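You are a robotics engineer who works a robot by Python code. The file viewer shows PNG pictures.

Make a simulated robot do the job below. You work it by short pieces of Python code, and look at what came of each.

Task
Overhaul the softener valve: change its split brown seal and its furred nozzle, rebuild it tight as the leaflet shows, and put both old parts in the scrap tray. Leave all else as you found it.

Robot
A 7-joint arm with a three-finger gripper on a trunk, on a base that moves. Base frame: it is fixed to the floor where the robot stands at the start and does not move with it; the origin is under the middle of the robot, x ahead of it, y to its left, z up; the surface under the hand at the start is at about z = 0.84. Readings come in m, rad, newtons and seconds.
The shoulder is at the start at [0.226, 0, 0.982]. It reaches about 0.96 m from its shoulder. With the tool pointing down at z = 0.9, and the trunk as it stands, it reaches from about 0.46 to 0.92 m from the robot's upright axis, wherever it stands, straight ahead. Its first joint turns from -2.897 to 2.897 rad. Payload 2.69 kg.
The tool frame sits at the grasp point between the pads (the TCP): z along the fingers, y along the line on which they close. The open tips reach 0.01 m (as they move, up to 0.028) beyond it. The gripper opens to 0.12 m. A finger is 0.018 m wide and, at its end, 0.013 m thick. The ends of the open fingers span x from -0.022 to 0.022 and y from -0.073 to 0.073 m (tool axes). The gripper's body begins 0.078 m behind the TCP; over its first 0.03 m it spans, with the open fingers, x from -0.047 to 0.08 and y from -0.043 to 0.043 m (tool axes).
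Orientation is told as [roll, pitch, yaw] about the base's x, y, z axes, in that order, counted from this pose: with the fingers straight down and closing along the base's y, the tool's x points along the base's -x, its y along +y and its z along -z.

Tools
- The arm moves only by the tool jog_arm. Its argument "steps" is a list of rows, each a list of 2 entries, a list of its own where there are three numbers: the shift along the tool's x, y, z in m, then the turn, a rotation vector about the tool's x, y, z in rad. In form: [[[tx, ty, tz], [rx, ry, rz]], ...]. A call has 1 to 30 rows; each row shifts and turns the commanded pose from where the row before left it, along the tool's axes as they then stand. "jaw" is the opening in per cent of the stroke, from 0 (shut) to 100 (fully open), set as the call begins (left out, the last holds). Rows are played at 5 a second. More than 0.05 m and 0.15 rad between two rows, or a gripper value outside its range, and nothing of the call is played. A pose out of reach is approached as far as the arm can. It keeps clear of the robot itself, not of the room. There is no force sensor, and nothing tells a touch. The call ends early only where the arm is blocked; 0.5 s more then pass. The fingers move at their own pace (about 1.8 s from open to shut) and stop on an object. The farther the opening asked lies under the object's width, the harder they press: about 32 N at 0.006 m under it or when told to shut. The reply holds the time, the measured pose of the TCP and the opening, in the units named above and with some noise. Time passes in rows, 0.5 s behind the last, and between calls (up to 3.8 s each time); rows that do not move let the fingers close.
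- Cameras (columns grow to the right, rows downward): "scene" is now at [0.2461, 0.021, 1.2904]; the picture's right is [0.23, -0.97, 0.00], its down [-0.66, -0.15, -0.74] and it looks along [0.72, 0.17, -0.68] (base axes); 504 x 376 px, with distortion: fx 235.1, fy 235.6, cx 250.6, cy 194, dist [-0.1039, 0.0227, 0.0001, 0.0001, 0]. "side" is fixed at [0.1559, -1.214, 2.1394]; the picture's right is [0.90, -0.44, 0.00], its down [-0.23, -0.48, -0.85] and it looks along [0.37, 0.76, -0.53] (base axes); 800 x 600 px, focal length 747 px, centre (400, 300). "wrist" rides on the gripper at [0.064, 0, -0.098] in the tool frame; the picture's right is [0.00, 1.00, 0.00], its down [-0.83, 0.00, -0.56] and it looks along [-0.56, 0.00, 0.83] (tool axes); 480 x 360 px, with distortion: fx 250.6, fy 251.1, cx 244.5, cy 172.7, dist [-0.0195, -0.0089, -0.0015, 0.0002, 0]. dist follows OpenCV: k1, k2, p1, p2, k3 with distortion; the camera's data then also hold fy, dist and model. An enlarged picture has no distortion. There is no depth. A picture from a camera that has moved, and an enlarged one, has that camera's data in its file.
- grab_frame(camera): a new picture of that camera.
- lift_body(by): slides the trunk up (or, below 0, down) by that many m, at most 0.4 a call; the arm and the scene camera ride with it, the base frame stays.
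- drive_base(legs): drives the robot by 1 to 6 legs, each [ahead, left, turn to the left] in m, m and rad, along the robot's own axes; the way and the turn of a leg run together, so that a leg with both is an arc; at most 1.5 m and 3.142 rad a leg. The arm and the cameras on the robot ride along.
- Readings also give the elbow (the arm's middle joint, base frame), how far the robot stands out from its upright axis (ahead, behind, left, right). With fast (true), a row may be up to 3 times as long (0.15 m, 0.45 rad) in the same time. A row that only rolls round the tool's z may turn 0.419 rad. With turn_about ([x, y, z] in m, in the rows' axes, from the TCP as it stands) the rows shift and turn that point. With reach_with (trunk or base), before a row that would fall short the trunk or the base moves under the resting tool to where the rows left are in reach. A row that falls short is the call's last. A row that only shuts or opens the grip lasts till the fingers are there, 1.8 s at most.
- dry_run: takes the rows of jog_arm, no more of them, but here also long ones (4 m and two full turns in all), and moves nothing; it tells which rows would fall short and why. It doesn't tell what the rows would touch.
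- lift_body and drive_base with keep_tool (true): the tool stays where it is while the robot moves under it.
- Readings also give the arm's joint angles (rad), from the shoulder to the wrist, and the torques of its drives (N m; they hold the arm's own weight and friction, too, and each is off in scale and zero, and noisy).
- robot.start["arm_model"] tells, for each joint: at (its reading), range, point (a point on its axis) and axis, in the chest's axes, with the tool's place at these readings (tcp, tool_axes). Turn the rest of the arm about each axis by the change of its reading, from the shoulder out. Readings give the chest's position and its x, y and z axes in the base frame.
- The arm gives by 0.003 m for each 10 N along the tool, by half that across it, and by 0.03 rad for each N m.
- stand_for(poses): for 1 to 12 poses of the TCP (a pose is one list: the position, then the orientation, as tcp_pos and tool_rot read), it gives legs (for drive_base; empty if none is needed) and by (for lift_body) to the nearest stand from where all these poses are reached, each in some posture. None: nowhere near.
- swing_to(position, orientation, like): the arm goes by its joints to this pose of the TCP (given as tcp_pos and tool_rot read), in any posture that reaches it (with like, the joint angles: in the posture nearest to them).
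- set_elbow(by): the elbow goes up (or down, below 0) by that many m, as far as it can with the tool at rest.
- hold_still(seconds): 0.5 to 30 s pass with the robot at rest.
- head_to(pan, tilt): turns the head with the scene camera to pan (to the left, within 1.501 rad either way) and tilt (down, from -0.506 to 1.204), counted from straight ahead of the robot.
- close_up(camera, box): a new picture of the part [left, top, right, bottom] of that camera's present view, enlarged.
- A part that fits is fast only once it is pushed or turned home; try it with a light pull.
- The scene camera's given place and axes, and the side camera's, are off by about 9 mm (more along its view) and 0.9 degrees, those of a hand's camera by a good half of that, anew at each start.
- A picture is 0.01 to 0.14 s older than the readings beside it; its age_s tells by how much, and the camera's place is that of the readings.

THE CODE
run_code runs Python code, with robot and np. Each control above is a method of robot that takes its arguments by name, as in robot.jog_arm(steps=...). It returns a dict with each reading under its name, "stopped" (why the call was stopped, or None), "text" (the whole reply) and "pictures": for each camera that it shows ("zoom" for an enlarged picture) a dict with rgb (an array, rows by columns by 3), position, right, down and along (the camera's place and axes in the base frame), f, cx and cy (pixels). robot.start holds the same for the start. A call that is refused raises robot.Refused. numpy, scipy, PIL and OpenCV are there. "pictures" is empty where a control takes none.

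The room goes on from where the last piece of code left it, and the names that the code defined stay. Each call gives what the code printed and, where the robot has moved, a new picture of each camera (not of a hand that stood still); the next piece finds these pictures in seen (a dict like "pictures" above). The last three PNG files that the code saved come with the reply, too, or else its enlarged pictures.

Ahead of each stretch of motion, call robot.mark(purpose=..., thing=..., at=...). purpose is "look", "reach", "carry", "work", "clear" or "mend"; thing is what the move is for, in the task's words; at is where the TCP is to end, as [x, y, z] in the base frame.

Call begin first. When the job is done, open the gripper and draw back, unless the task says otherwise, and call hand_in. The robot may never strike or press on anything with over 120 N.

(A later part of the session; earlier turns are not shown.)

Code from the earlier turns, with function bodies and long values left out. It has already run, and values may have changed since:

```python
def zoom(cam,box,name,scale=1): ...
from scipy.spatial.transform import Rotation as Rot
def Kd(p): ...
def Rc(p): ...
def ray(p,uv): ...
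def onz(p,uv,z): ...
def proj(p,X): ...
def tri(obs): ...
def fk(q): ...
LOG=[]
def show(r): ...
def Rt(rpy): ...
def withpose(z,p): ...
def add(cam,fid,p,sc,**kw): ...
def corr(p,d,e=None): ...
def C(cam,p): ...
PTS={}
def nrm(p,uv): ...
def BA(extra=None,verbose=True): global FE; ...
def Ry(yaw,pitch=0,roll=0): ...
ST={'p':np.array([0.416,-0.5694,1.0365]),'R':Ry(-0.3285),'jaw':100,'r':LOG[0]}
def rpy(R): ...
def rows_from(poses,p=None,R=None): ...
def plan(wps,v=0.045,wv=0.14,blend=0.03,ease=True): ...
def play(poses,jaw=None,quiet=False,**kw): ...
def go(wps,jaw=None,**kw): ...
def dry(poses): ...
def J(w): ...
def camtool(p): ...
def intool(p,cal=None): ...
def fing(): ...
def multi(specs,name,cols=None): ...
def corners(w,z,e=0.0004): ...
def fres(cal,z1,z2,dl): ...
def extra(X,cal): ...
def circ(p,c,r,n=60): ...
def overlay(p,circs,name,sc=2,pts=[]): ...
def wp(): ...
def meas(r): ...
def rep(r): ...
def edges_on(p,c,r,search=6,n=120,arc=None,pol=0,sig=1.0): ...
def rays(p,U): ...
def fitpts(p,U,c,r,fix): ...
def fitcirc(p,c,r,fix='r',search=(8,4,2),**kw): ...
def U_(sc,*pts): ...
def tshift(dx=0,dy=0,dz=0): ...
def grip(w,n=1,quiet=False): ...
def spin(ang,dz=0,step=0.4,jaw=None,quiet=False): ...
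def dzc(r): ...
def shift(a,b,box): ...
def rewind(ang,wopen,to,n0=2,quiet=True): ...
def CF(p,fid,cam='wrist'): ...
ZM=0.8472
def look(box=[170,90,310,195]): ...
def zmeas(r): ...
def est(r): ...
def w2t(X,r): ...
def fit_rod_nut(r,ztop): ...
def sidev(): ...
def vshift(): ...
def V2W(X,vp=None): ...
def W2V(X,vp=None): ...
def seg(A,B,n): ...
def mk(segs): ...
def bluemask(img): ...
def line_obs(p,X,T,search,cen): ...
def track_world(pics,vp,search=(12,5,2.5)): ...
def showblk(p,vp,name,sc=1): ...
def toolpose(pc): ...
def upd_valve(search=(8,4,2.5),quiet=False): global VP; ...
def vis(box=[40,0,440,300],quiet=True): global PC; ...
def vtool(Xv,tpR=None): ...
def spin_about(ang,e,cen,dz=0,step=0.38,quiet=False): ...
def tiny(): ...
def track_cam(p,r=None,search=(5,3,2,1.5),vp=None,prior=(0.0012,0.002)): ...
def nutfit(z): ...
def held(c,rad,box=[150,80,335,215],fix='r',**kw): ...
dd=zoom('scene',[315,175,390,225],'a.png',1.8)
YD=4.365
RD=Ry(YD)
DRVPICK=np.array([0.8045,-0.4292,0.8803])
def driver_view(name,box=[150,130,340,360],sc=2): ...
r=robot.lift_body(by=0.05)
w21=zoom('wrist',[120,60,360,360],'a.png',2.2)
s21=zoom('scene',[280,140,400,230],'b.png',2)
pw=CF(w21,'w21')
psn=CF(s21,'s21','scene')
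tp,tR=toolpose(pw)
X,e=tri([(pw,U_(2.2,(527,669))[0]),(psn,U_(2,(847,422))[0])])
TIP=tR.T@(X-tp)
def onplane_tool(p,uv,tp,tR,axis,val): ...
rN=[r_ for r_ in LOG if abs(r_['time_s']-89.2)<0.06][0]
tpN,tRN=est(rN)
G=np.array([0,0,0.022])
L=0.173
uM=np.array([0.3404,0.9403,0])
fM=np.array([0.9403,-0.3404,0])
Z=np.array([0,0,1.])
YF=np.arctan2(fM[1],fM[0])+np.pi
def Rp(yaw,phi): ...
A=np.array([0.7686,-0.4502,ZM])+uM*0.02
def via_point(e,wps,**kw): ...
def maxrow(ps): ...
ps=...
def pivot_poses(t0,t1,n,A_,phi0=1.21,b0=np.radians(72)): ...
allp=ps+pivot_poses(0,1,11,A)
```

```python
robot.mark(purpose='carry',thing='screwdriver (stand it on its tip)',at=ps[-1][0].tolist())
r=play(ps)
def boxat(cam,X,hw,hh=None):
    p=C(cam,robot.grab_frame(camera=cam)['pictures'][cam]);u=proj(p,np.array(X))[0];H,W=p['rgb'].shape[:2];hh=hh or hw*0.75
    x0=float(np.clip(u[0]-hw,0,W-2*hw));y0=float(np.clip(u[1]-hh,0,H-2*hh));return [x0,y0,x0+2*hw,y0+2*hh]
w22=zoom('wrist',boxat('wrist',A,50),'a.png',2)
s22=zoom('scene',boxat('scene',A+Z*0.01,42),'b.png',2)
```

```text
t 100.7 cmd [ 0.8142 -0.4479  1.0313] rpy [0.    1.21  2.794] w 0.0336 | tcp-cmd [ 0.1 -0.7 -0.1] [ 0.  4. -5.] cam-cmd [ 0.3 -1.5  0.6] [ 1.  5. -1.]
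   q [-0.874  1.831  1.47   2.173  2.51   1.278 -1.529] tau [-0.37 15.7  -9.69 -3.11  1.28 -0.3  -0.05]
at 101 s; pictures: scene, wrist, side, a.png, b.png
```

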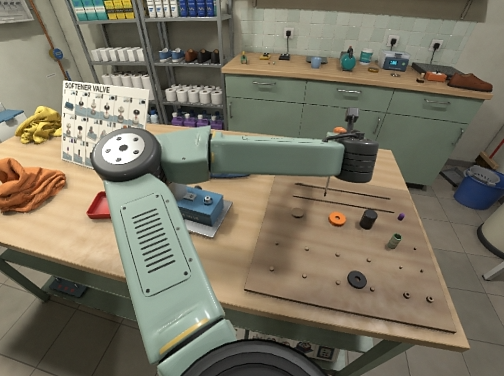

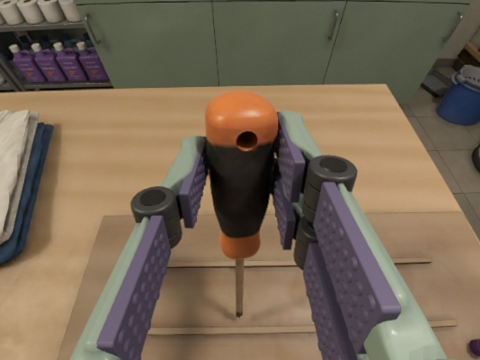

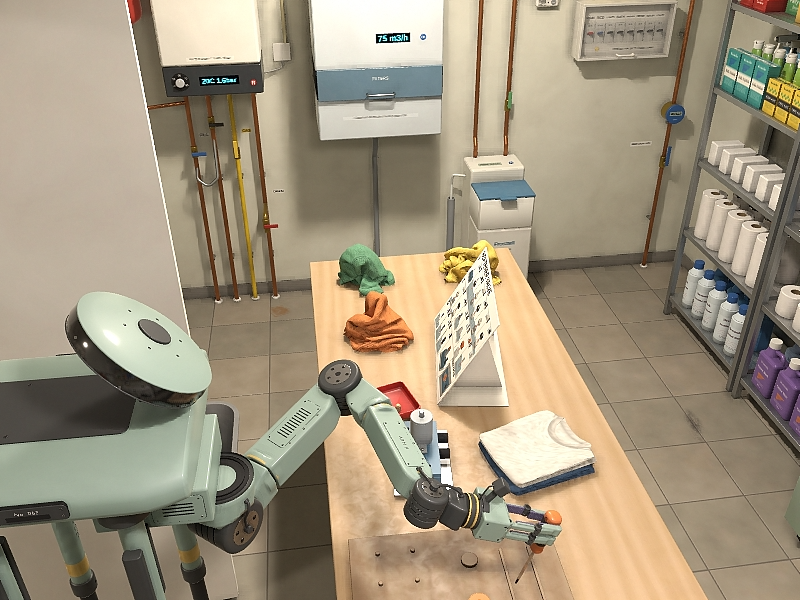

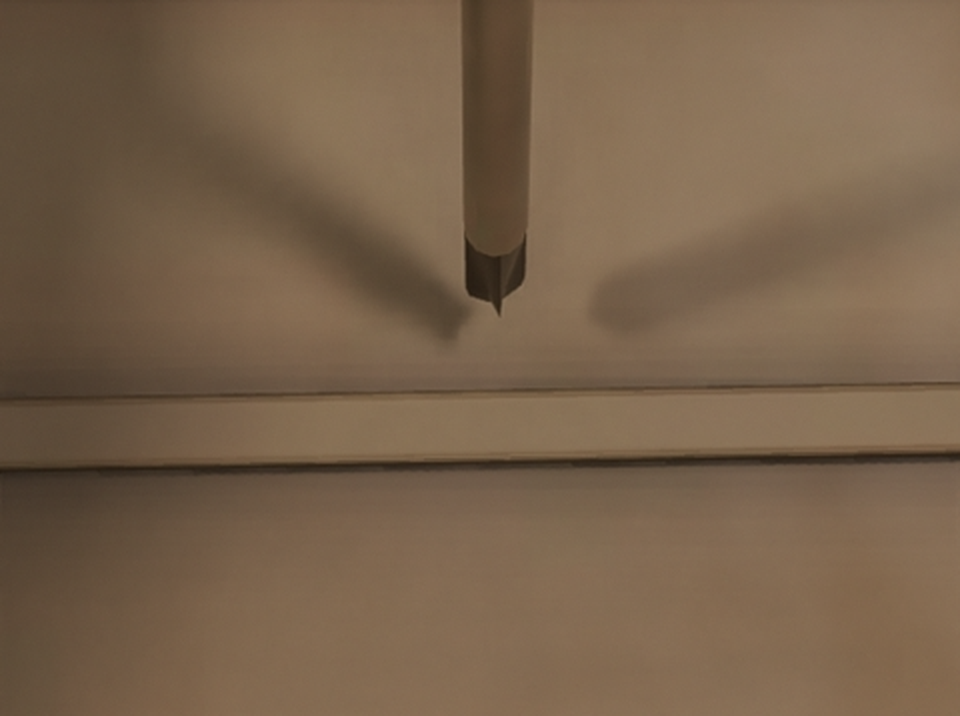

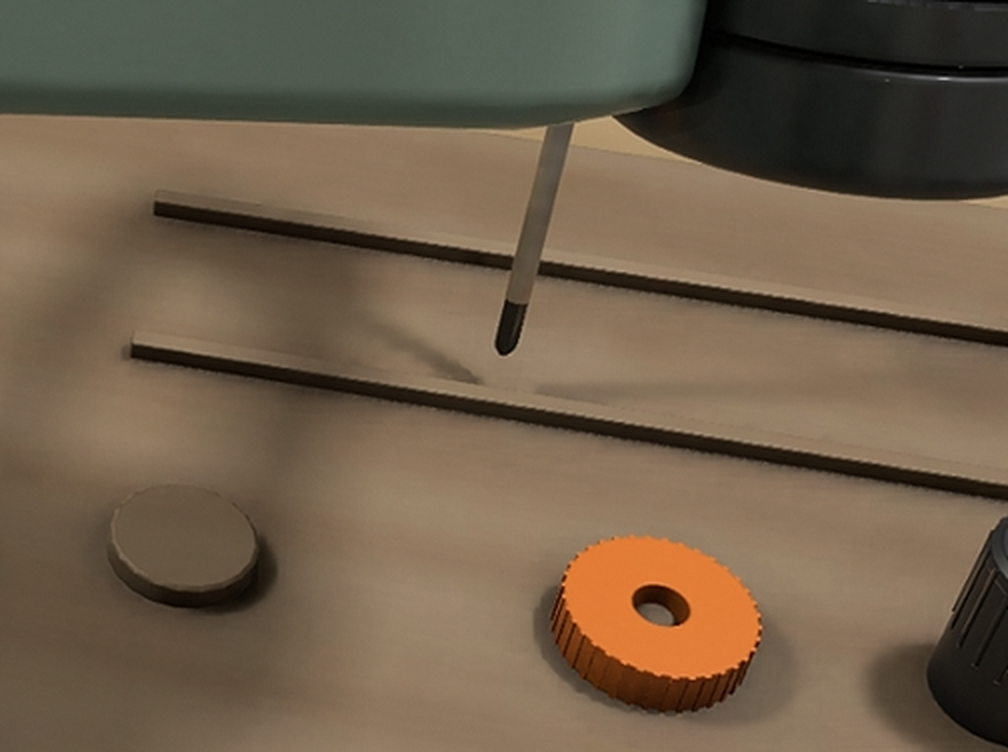

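```python
X,e=tri([(C('wrist',w22),U_(2,(496,303))[0]),(C('scene',s22),U_(2,(505,354))[0])]);print((X-A)@fM*1000,(X-A)@uM*1000,(X-A)[2]*1000,e)
print('rail',(onz(C('wrist',w22),U_(2,(496,390))[0],0.8518)-A)@fM*1000)
tp,tR=est(r);print('tip by readings',(tp+tR@TIP-A)@np.c_[fM,uM,Z]*1000)
A1=A+fM*0.002-Z*0.0012
ps=via_point(TIP,[(A+fM*0.0045+Z*0.001,Rp(YF,1.21),0.006),(A1,Rp(YF,1.21),0.004)],blend=0.001)
pv=pivot_poses(0,0.5,6,A1);print(ps[-1][0],pivot_poses(-0.1,0,1,A1)[0][0])
off0=ps[-1][0]-pivot_poses(-0.1,0,1,A1)[0][0]
pv=[(p+off0,R) for p,R in pv]
robot.mark(purpose='work',thing='screwdriver (pivot it in the grip)',at=(A+Z*(L+0.022)).tolist())
print(maxrow(ps+pv));r=play(ps+pv)
w23=zoom('wrist',[100,40,380,330],'a.png',2)
s23=zoom('scene',boxat('scene',A+Z*0.09,75),'b.png',2)
```

```text
8.571298091039838 -2.1961379547899327 10.766487365283627 [0.0006, 0.0006]
rail 1.7227238475545406
tip by readings [ 8.7429 -1.0484 12.4058]
[ 0.8076 -0.4455  1.0181] [ 0.8082 -0.4433  1.0183]
(np.float64(0.006), np.float64(0.101), 10)
t 103.3 cmd [ 0.7904 -0.4392  1.0347] rpy [0.    0.605 2.794] w 0.0321 | tcp-cmd [ 0.3 -1.5  0.1] [-3. -1. -6.] cam-cmd [ 1.2 -1.   0.2] [-4. -0. -4.]
   q [-0.784  1.913  1.304  1.85   1.707  1.442 -1.115] tau [-0.61 16.42 -9.78 -3.01  0.33 -0.53 -0.07]
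at 103 s; pictures: scene, wrist, side, a.png, b.png
```

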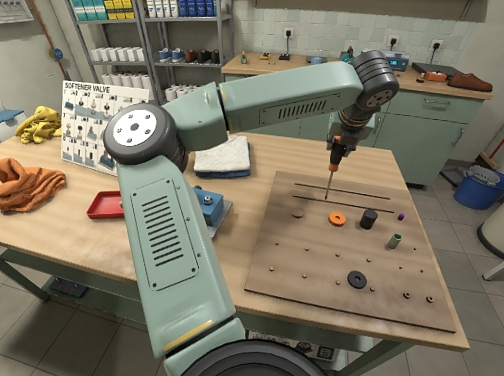

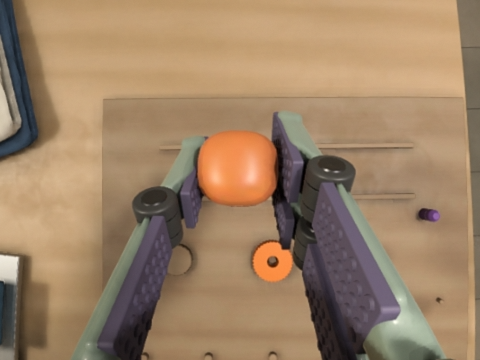

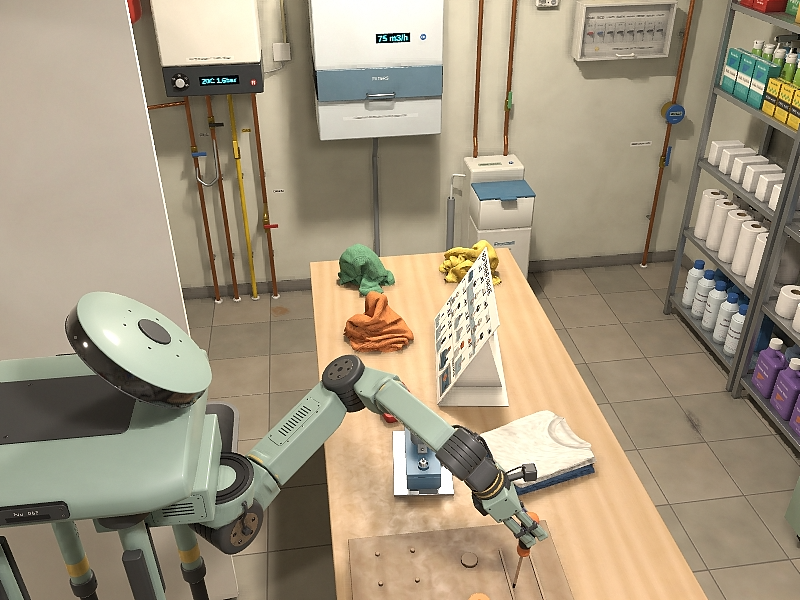

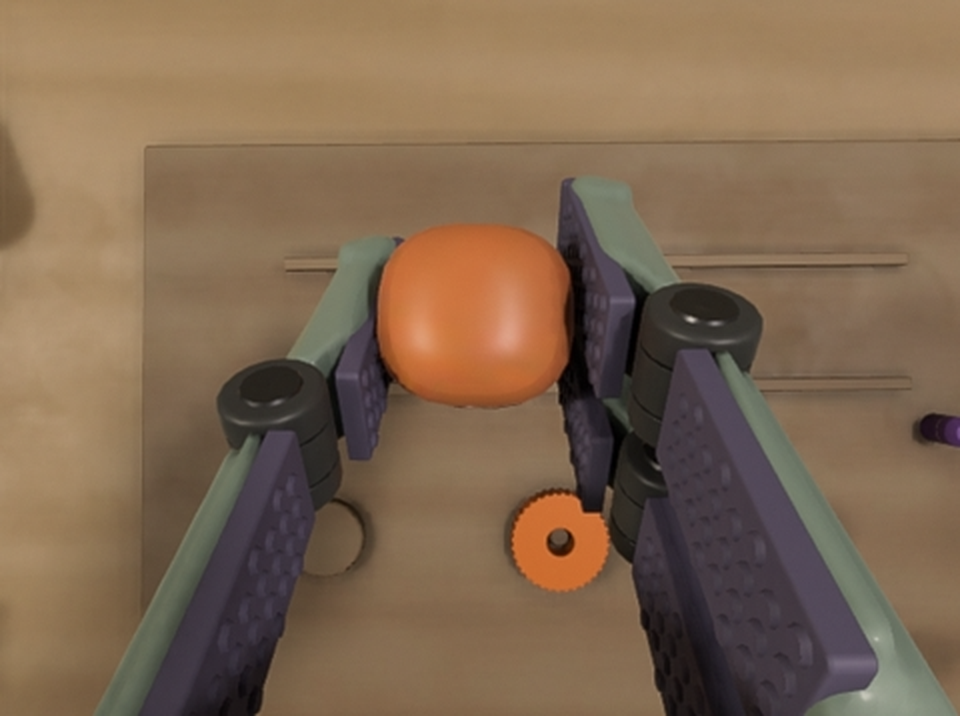

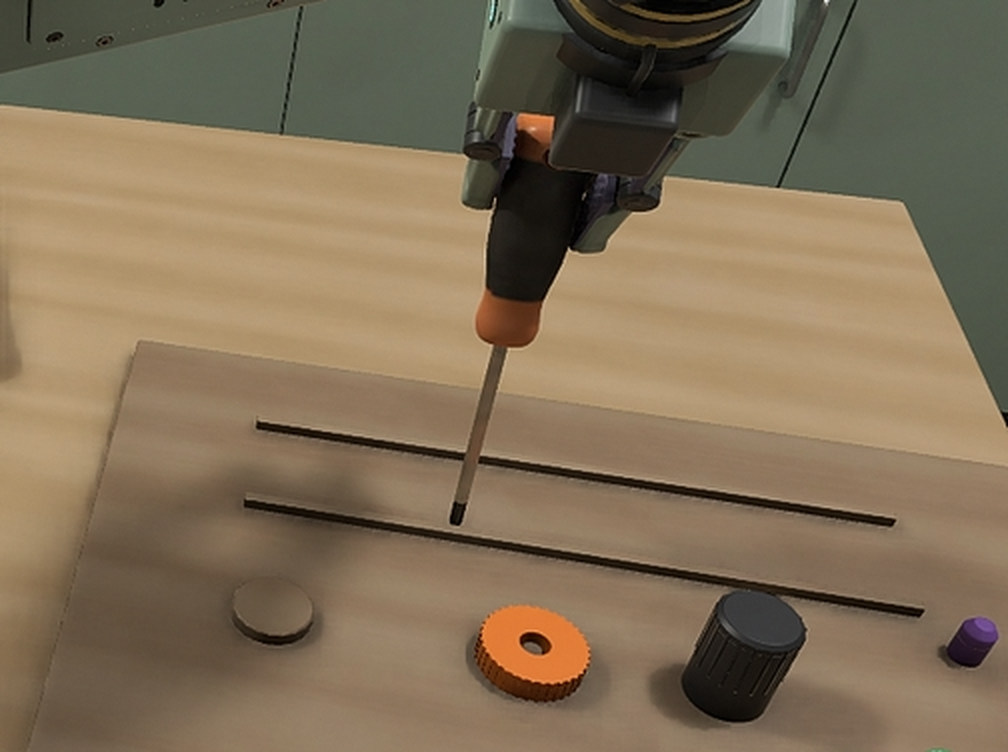

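```python
d23=zoom('side',[480,500,570,600],'a.png',1.6)
s24=zoom('scene',boxat('scene',A+Z*0.01,42),'b.png',2)
```

```text
at 103 s; pictures: a.png, b.png
```

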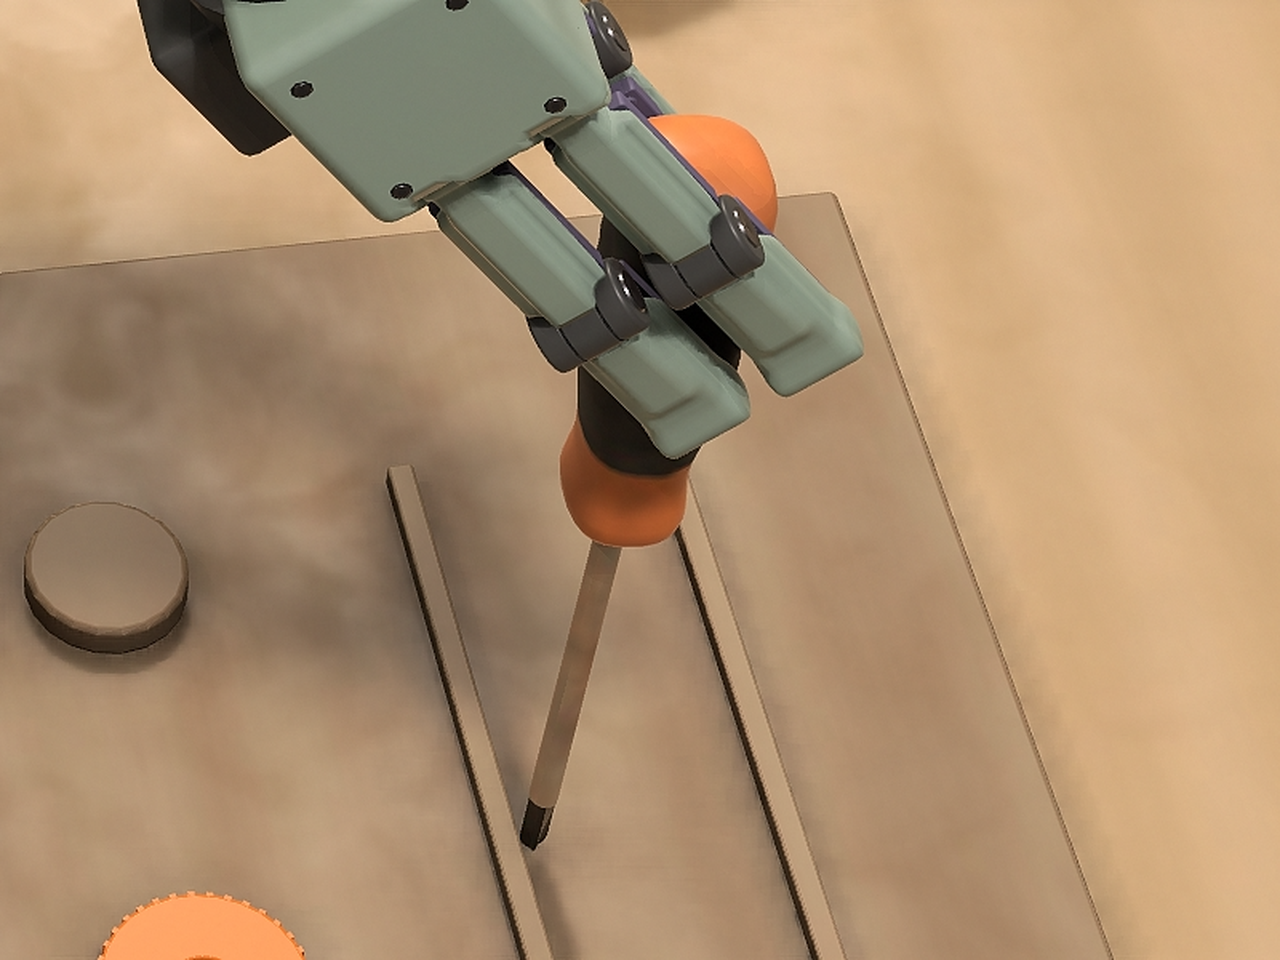

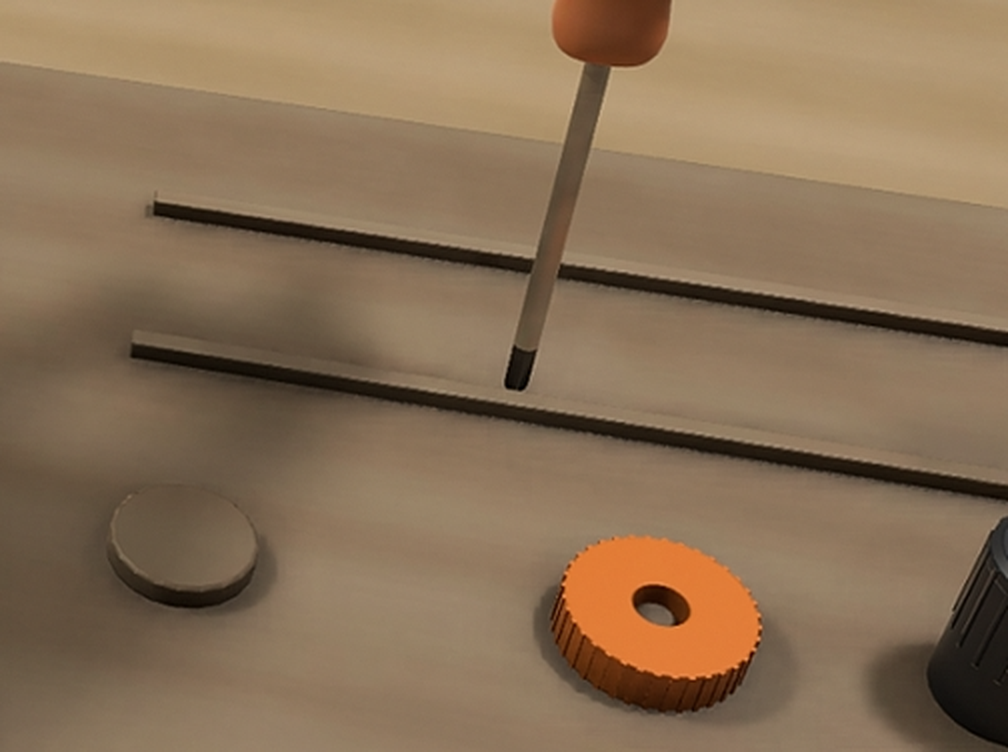

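```python
sd_=C('side',d23);sc_=C('scene',s24)
Xa,e1=tri([(sd_,U_(1.6,(539,807))[0]),(sc_,U_(2,(523,349))[0])]);Xb,e2=tri([(sd_,U_(1.6,(611,525))[0]),(sc_,U_(2,(601,47))[0])])
def axis_from(views):
    Ns=[];
    for p,a,b in views:
        o,v1_=ray(p,a);o,v2_=ray(p,b);n=np.cross(v1_,v2_);Ns.append((n/np.linalg.norm(n),o))
    d=np.cross(Ns[0][0],Ns[1][0]);d/=np.linalg.norm(d);d*=-np.sign(d[2])
    M=np.array([Ns[0][0],Ns[1][0],Z]);X=np.linalg.solve(M,[Ns[0][0]@Ns[0][1],Ns[1][0]@Ns[1][1],ZM]);return X,d
X0,d=axis_from([(sd_,U_(1.6,(539,807))[0],U_(1.6,(606,546))[0]),(sc_,U_(2,(523,349))[0],U_(2,(597,67))[0])])
print('joint',(Xa-A)@np.c_[fM,uM,Z]*1000,e1,'foot',(X0-A)@np.c_[fM,uM,Z]*1000,'dir',d@np.c_[fM,uM,Z])
tp,tR=est(r);t_=tR.T@(X0-tp);dt=tR.T@d;print('tip in tool',t_*1000,'dir',dt,'angle',np.degrees(np.arctan2(-dt[0],dt[2])),'crosses x=0 at',(t_-dt*t_[0]/dt[0])*1000,'len',t_[0]/dt[0])
tiny()
```

```text
joint [ 3.0909 -6.2967 17.1979] [0.0008, 0.0008] foot [ 1.3267 -5.9939  0.    ] dir [-0.1038 -0.0116 -0.9945]
tip in tool [-120.6168    2.3573  144.7129] dir [-0.6524  0.0093  0.7578] angle 40.726144695754954 crosses x=0 at [-0.      0.6451  4.6123] len 0.18487703116425824
at 103 s; pictures: z.png
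```

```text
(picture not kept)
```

```python
def drv_meas(names=('a.png','b.png')):
    sdp=zoom('side',[480,500,570,600],names[0],1.3);scp=zoom('scene',boxat('scene',A+Z*0.05,48),names[1],1.6);return C('side',sdp),C('scene',scp)
R_=ST['R'].copy();p0=ST['p'].copy()
r=play([(p0+d*0.004*(i+1),R_) for i in range(5)])
sd_,sc_=drv_meas()
```

```text
t 105.0 cmd [ 0.7884 -0.4388  1.0149] rpy [0.    0.605 2.794] w 0.0312 | tcp-cmd [-0.6  0.2  5.2] [-6. -9.  1.] cam-cmd [1.2 0.1 5.6] [-5. -5. -2.]
   q [-0.794  1.895  1.326  1.885  1.738  1.424 -1.143] tau [ 0.16 13.39 -5.44 -2.11 -0.72  0.17  0.  ]
at 105 s; pictures: scene, wrist, side, a.png, b.png
```

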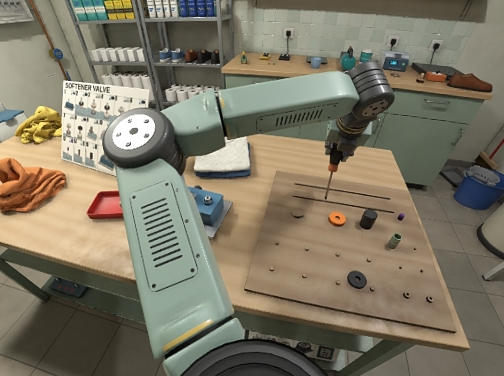

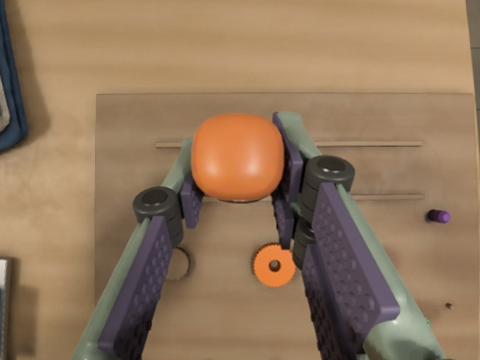

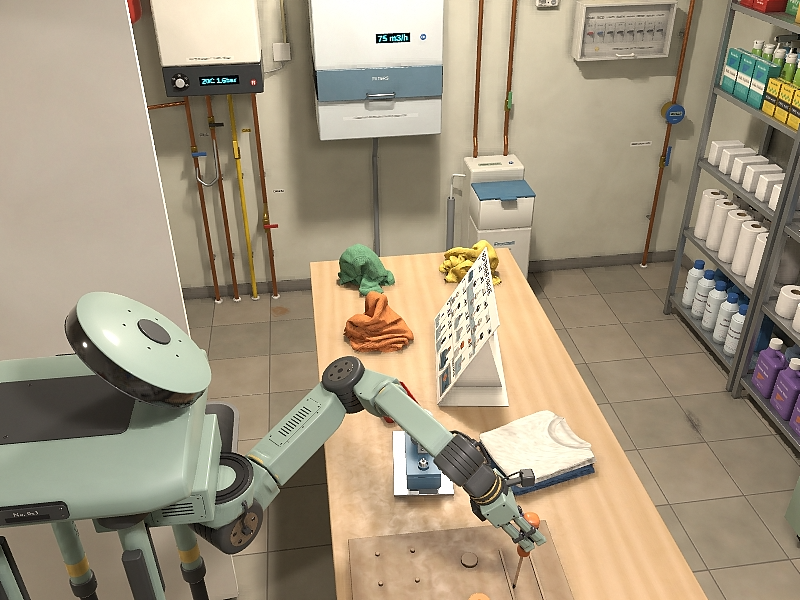

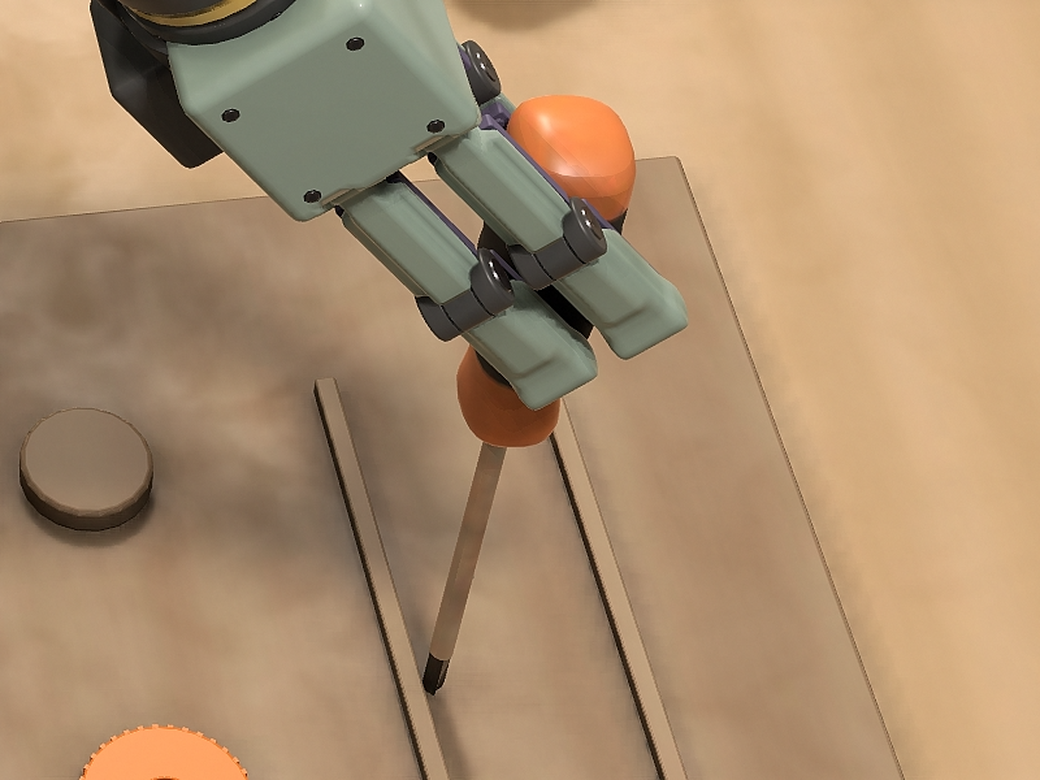

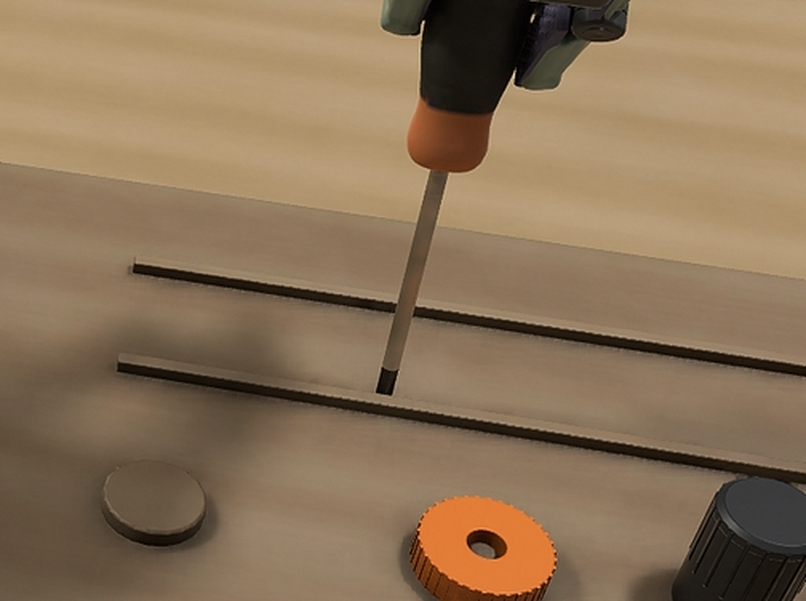

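```python
def drv_axis(sd_,sc_,a1,a2,b1,b2,s1=1.3,s2=1.6):
    X0,d=axis_from([(sd_,U_(s1,a1)[0],U_(s1,a2)[0]),(sc_,U_(s2,b1)[0],U_(s2,b2)[0])])
    Xa,e1=tri([(sd_,U_(s1,a1)[0]),(sc_,U_(s2,b1)[0])])
    print('joint',(Xa-A)@np.c_[fM,uM,Z]*1000,e1,'foot',(X0-A)@np.c_[fM,uM,Z]*1000,'dir',d@np.c_[fM,uM,Z])
    tp,tR=est(ST['r']);t_=tR.T@(X0-tp);dt=tR.T@d;print('tip in tool',t_*1000,'dir',dt,'angle',np.degrees(np.arctan2(-dt[0],dt[2])),'crosses x=0 at',(t_-dt*t_[0]/dt[0])*1000,'len',t_[0]/dt[0])
    return X0,d,t_,dt
X0,d,t_,dt=drv_axis(sd_,sc_,(438,659),(494,447),(389,370),(438,173))
ww=zoom('wrist',[150,90,330,260],'a.png',2)
```

```text
joint [ 3.2393 -6.0441 15.2124] [0.0006, 0.0006] foot [ 1.5354 -5.9874  0.    ] dir [-0.113  -0.0202 -0.9934]
tip in tool [-110.5192    3.2295  133.8576] dir [-0.664   0.0174  0.7475] angle 41.614224797599384 crosses x=0 at [0.     0.3271 9.439 ] len 0.16644190128075148
at 105 s; pictures: a.png
```

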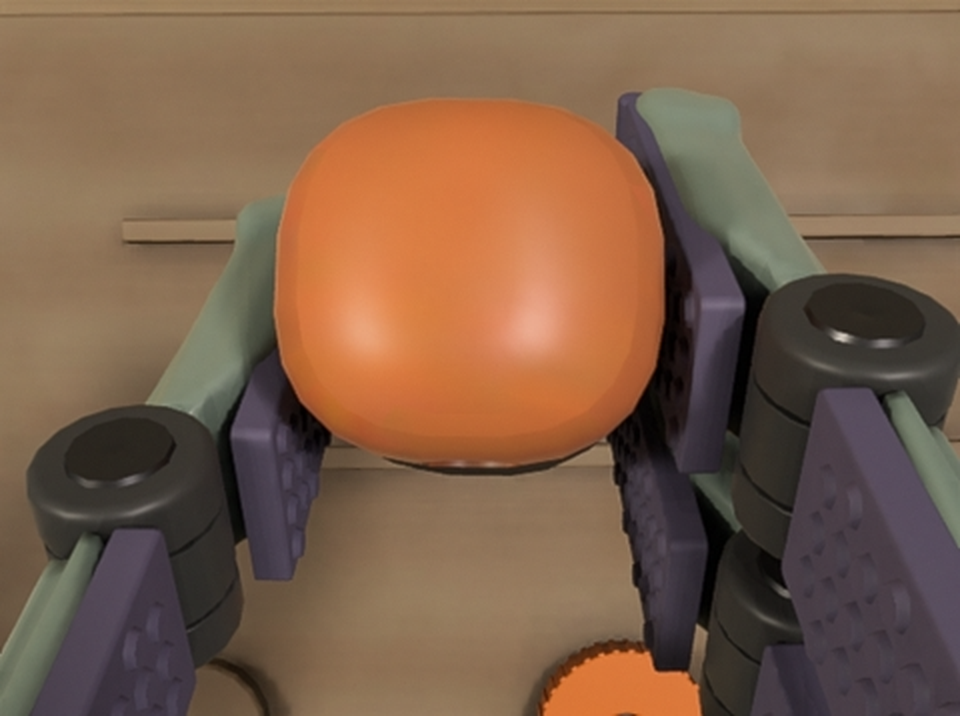

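```python
def pivot2(phi0,phi1,d0,d1,Lp0,Lp1,Gp,X0,n):
    out=[]
    for t in np.linspace(0,1,n+1)[1:]:
        R=Rp(YF,phi0+(phi1-phi0)*t);dd_=d0+(d1-d0)*t;dd_=dd_/np.linalg.norm(dd_)
        out.append((X0-dd_*(Lp0+(Lp1-Lp0)*t)-R@Gp,R))
    return out
Gp=t_-dt*0.160;print(Gp*1000)
d1=-(Z+fM*0.035+uM*0.012);d1/=np.linalg.norm(d1)
pv=pivot2(0.605,0.25,d,d1,0.155,0.1535,Gp,X0,5);print(ST['p'],pv[0][0],maxrow(pv))
r=play(pv)
sd_,sc_=drv_meas()
```

```text
[-4.2775  0.4394 14.2544]
[ 0.7884 -0.4388  1.0149] [ 0.7868 -0.4383  1.0156] (np.float64(0.002), np.float64(0.071), 5)
t 106.4 cmd [ 0.7812 -0.4374  1.0155] rpy [0.    0.25  2.794] w 0.0312 | tcp-cmd [ 0.2 -0.7  2.6] [-0. -3. -1.] cam-cmd [ 1.2 -0.2  3.5] [ 2. -1. -2.]
   q [-0.654  1.904  1.34   1.583  1.436  1.642 -0.953] tau [ 0.61 16.75 -5.85 -2.18 -0.42  0.01 -0.11]
at 106 s; pictures: scene, wrist, side, a.png, b.png
```

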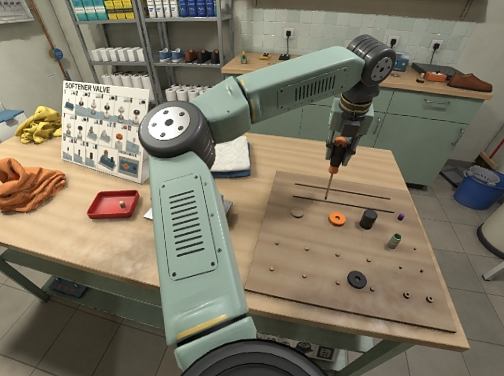

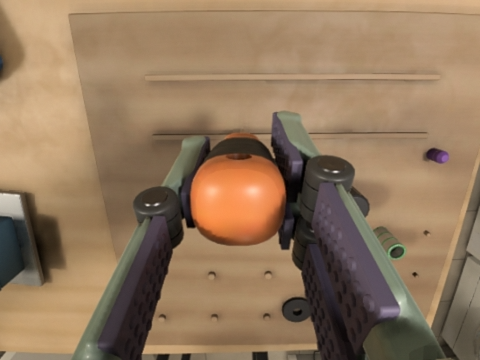

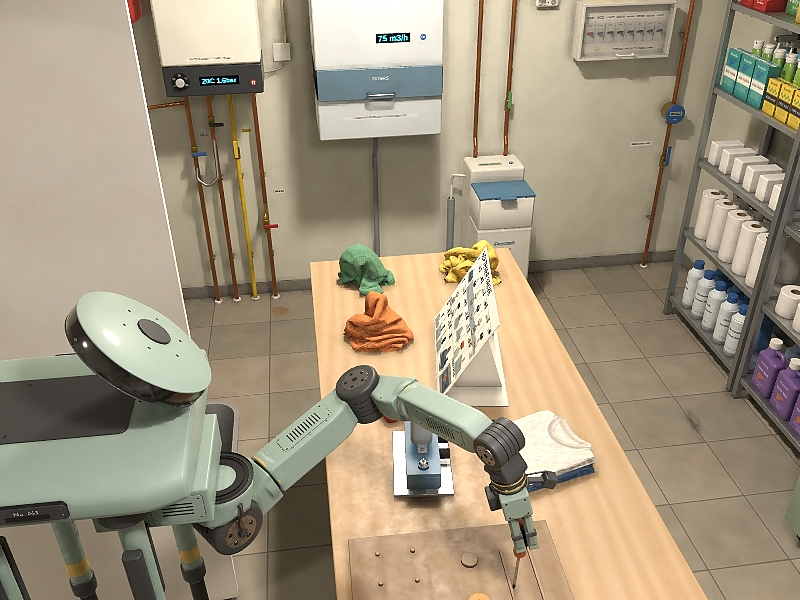

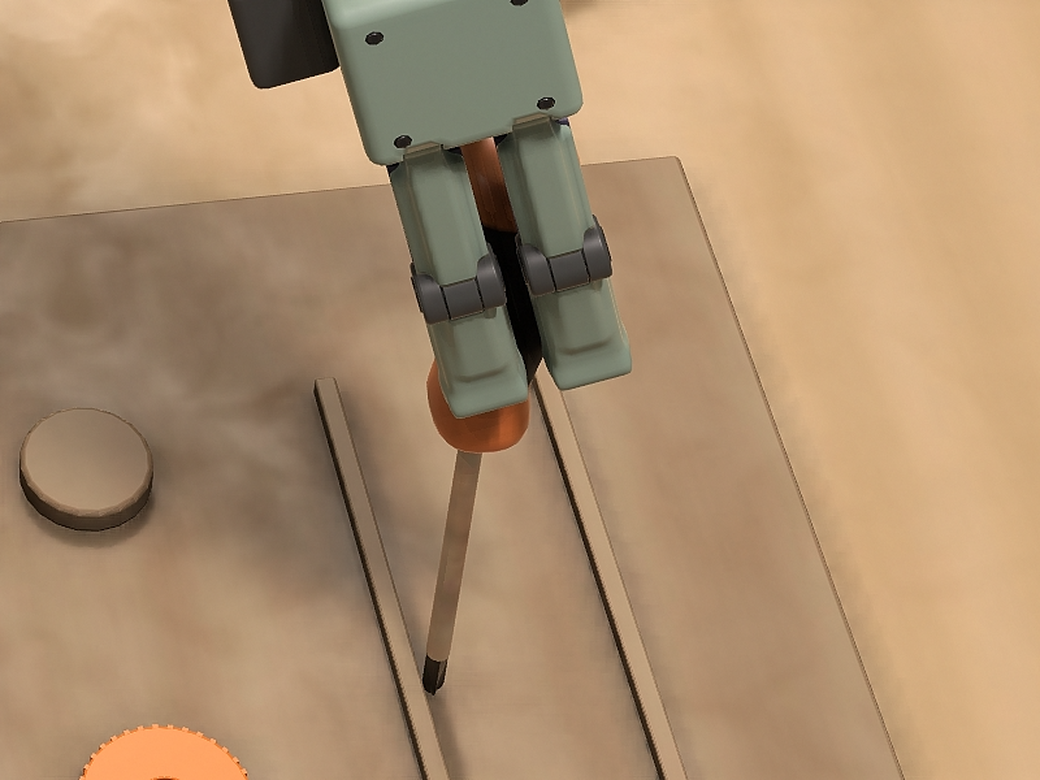

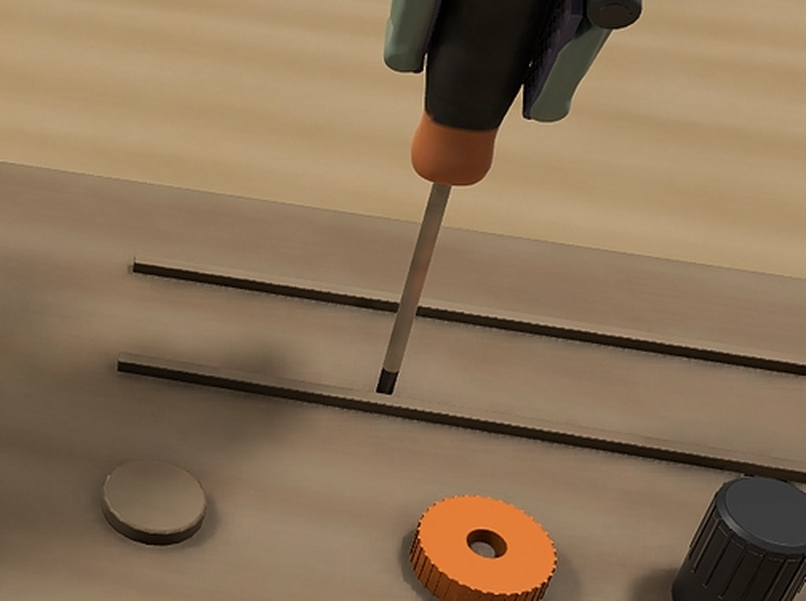

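```python
X0,d,t_,dt=drv_axis(sd_,sc_,(435,659),(469,453),(389,371),(441,185))
for z in(-0.02,0,0.01,0.02): print(z,(t_+dt*(z-t_[2])/dt[2])*1000)
ww=zoom('wrist',[150,100,330,260],'a.png',2)
```

```text
joint [ 2.4018 -6.0939 15.3213] [0.0005, 0.0005] foot [ 1.7461 -5.8817  0.    ] dir [-0.0398 -0.0092 -0.9992]
tip in tool [-49.0435   2.3232 164.2844] dir [-0.2874  0.011   0.9577] angle 16.706236292208313 crosses x=0 at [0.     0.4489 0.8787] len 0.1706171181498107
-0.02 [  6.2664   0.2094 -20.    ]
0 [0.2637 0.4388 0.    ]
0.01 [-2.7376  0.5535 10.    ]
0.02 [-5.7389  0.6682 20.    ]
at 106 s; pictures: a.png
```

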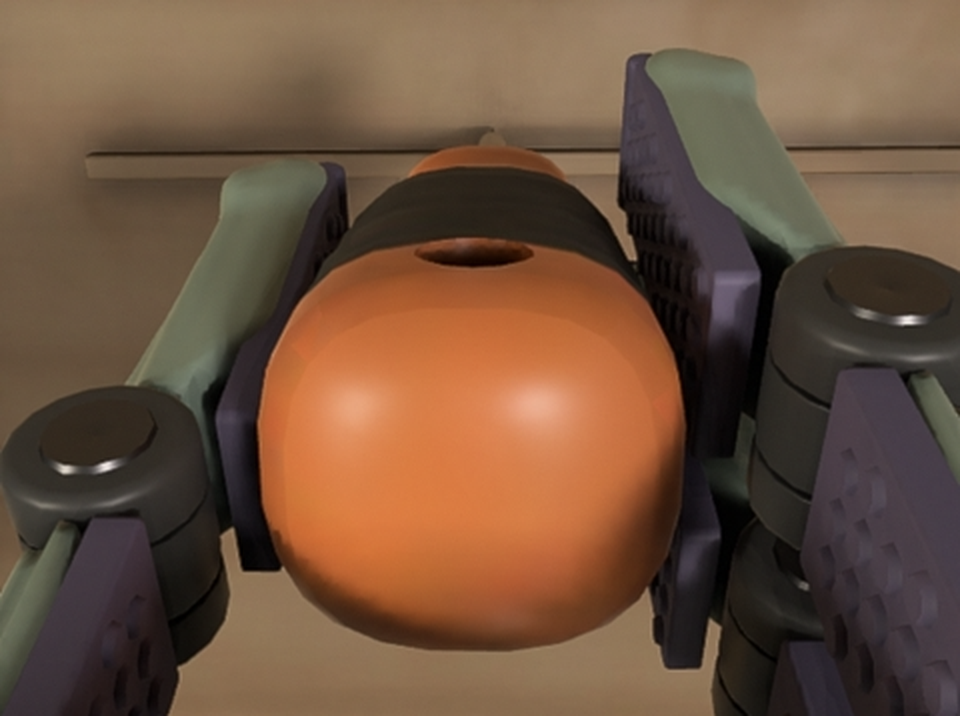

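```python
Gp=t_-dt*0.158;print(Gp*1000)
d1=np.array([0,0,-1.])+Rp(YF,0)@np.array([-Gp[0]/0.158,0.011,0]);d1/=np.linalg.norm(d1)
pv=pivot2(0.25,0.0,d,d1,0.155,0.1562,Gp,X0-fM*0.0008,5);print(ST['p'],pv[0][0],pv[-1][0],maxrow(pv))
r=play(pv)
r=grip(0.023,1)
robot.mark(purpose='carry',thing='screwdriver',at=[0.77,-0.05,1.09])
r=go([(ST['p']+Z*0.02+fM*0.002,ST['R'])],v=0.01)
w25=zoom('wrist',[205,45,285,135],'a.png',2)
s25=zoom('scene',boxat('scene',A+Z*0.06,48),'b.png',1.6)
d25=zoom('side',[490,540,545,600],'c.png',1.3)
```

```text
[-3.6268  0.5875 12.9625]
[ 0.7812 -0.4374  1.0155] [ 0.7799 -0.4371  1.0158] [ 0.7751 -0.4351  1.0163] (np.float64(0.001), np.float64(0.05), 5)
t 107.8 cmd [ 0.7751 -0.4351  1.0163] rpy [0.    0.    2.794] w 0.0312 | tcp-cmd [0.2 0.4 1. ] [-6.  0. -2.] cam-cmd [0.7 1.3 0.9] [-7.  1. -3.]
   q [-0.546  1.894  1.374  1.353  1.286  1.817 -0.855] tau [ 0.11 20.68 -7.59 -2.32 -0.35  0.13 -0.06]
t 108.6 cmd [ 0.7751 -0.4351  1.0163] rpy [0.    0.    2.794] w 0.0312 | tcp-cmd [-0.1  0.4  1. ] [-5.  1. -1.] cam-cmd [0.4 1.2 0.9] [-6.  1. -3.]
   q [-0.546  1.894  1.374  1.354  1.286  1.817 -0.855] tau [-0.22 19.72 -7.26 -2.17 -0.29 -0.12 -0.06]
t 109.9 cmd [ 0.777  -0.4358  1.0363] rpy [0.    0.    2.794] w 0.0312 | tcp-cmd [ 0.6 -0.3  0.7] [-5.  1. -1.] cam-cmd [ 2.1 -0.5  1.1] [-5. -1. -1.]
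   q [-0.527  1.92   1.365  1.306  1.276  1.843 -0.836] tau [ 0.33 21.25 -8.05 -2.63 -0.27 -0.11 -0.03]
at 110 s; pictures: scene, wrist, side, a.png, b.png, c.png
```

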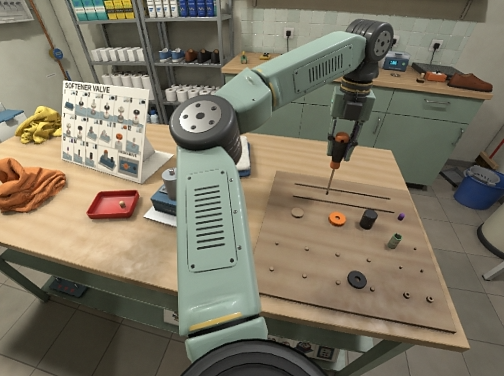

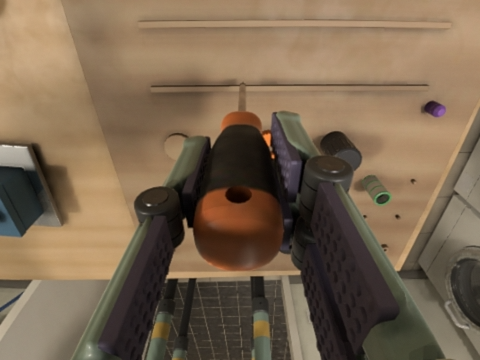

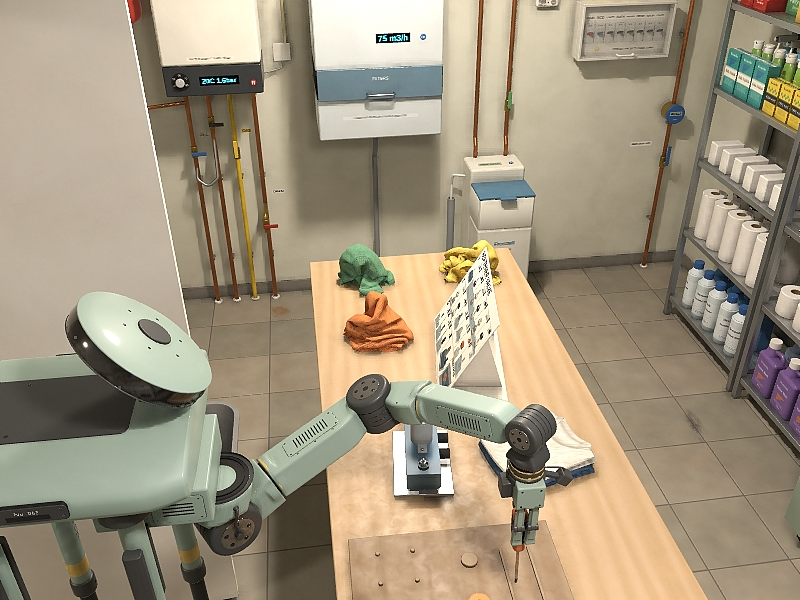

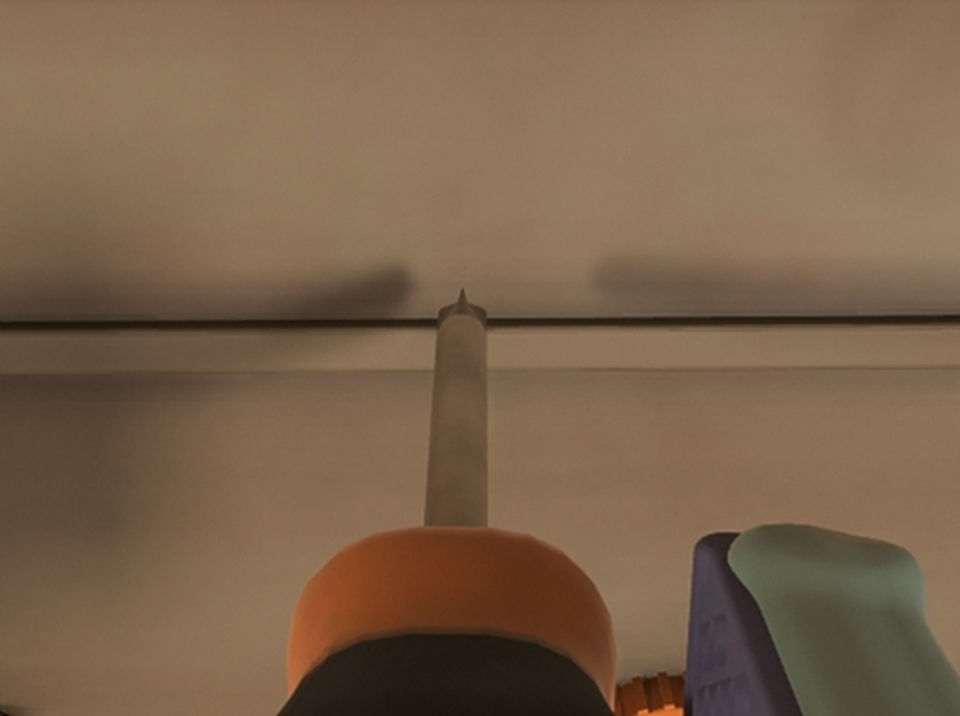

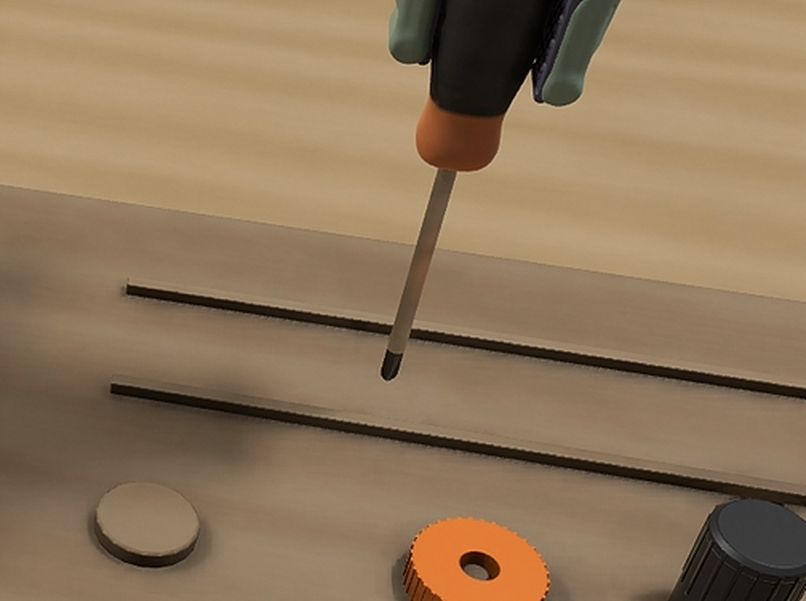

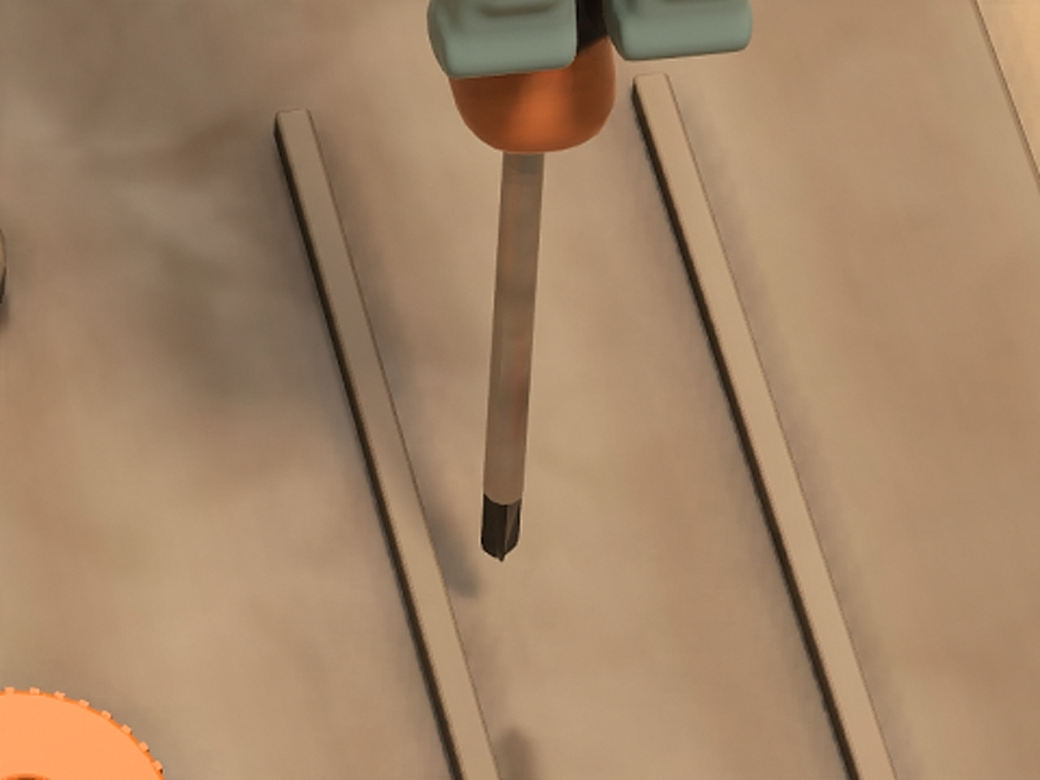

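```python
print(ST['p'], rpy(ST['R']), ST['r']['time_s'])
sd_=C('side',d25);sc_=C('scene',s25);pw=C('wrist',w25)
tp,tR=toolpose(pw)
Xj,e=tri([(sd_,U_(1.3,(502,494))[0]),(sc_,U_(1.6,(393,352))[0]),(pw,U_(2,(462,337))[0])]);print('junction',tR.T@(Xj-tp)*1000,e)
Xt,e=tri([(sd_,U_(1.3,(499,558))[0]),(sc_,U_(1.6,(388,381))[0])]);print('tip',tR.T@(Xt-tp)*1000,e, np.linalg.norm(Xt-Xj)*1000)
X0,d=axis_from([(sd_,U_(1.3,(502,494))[0],U_(1.3,(524,153))[0]),(sc_,U_(1.6,(393,352))[0],U_(1.6,(447,170))[0])]);print('dir in tool',tR.T@d)
pt=intool(w25)
for z in(0.153,0.155,0.157): print(z,onz(pt,U_(2,(462,337))[0],z)*1000, 'dia',np.linalg.norm(onz(pt,U_(2,(437,337))[0],z)-onz(pt,U_(2,(487,337))[0],z))*1000)
wt=zoom('wrist',[222,68,262,98],'a.png',2)
```

```text
[ 0.777  -0.4358  1.0363] [0.     0.     2.7943] 109.9
junction [ -0.048    1.4558 157.0437] [0.0004, 0.0003, 0.0004]
tip [ -0.3963   2.7854 170.4301] [0.0001, 0.0001] 13.457241537965718
dir in tool [0.027  0.0045 0.9996]
0.153 [  1.3831   1.3016 153.    ] dia 5.940641346252121
0.155 [  0.872    1.3026 155.    ] dia 5.989727421835807
0.157 [  0.3609   1.3036 157.    ] dia 6.038813497419496
at 110 s; pictures: a.png
```

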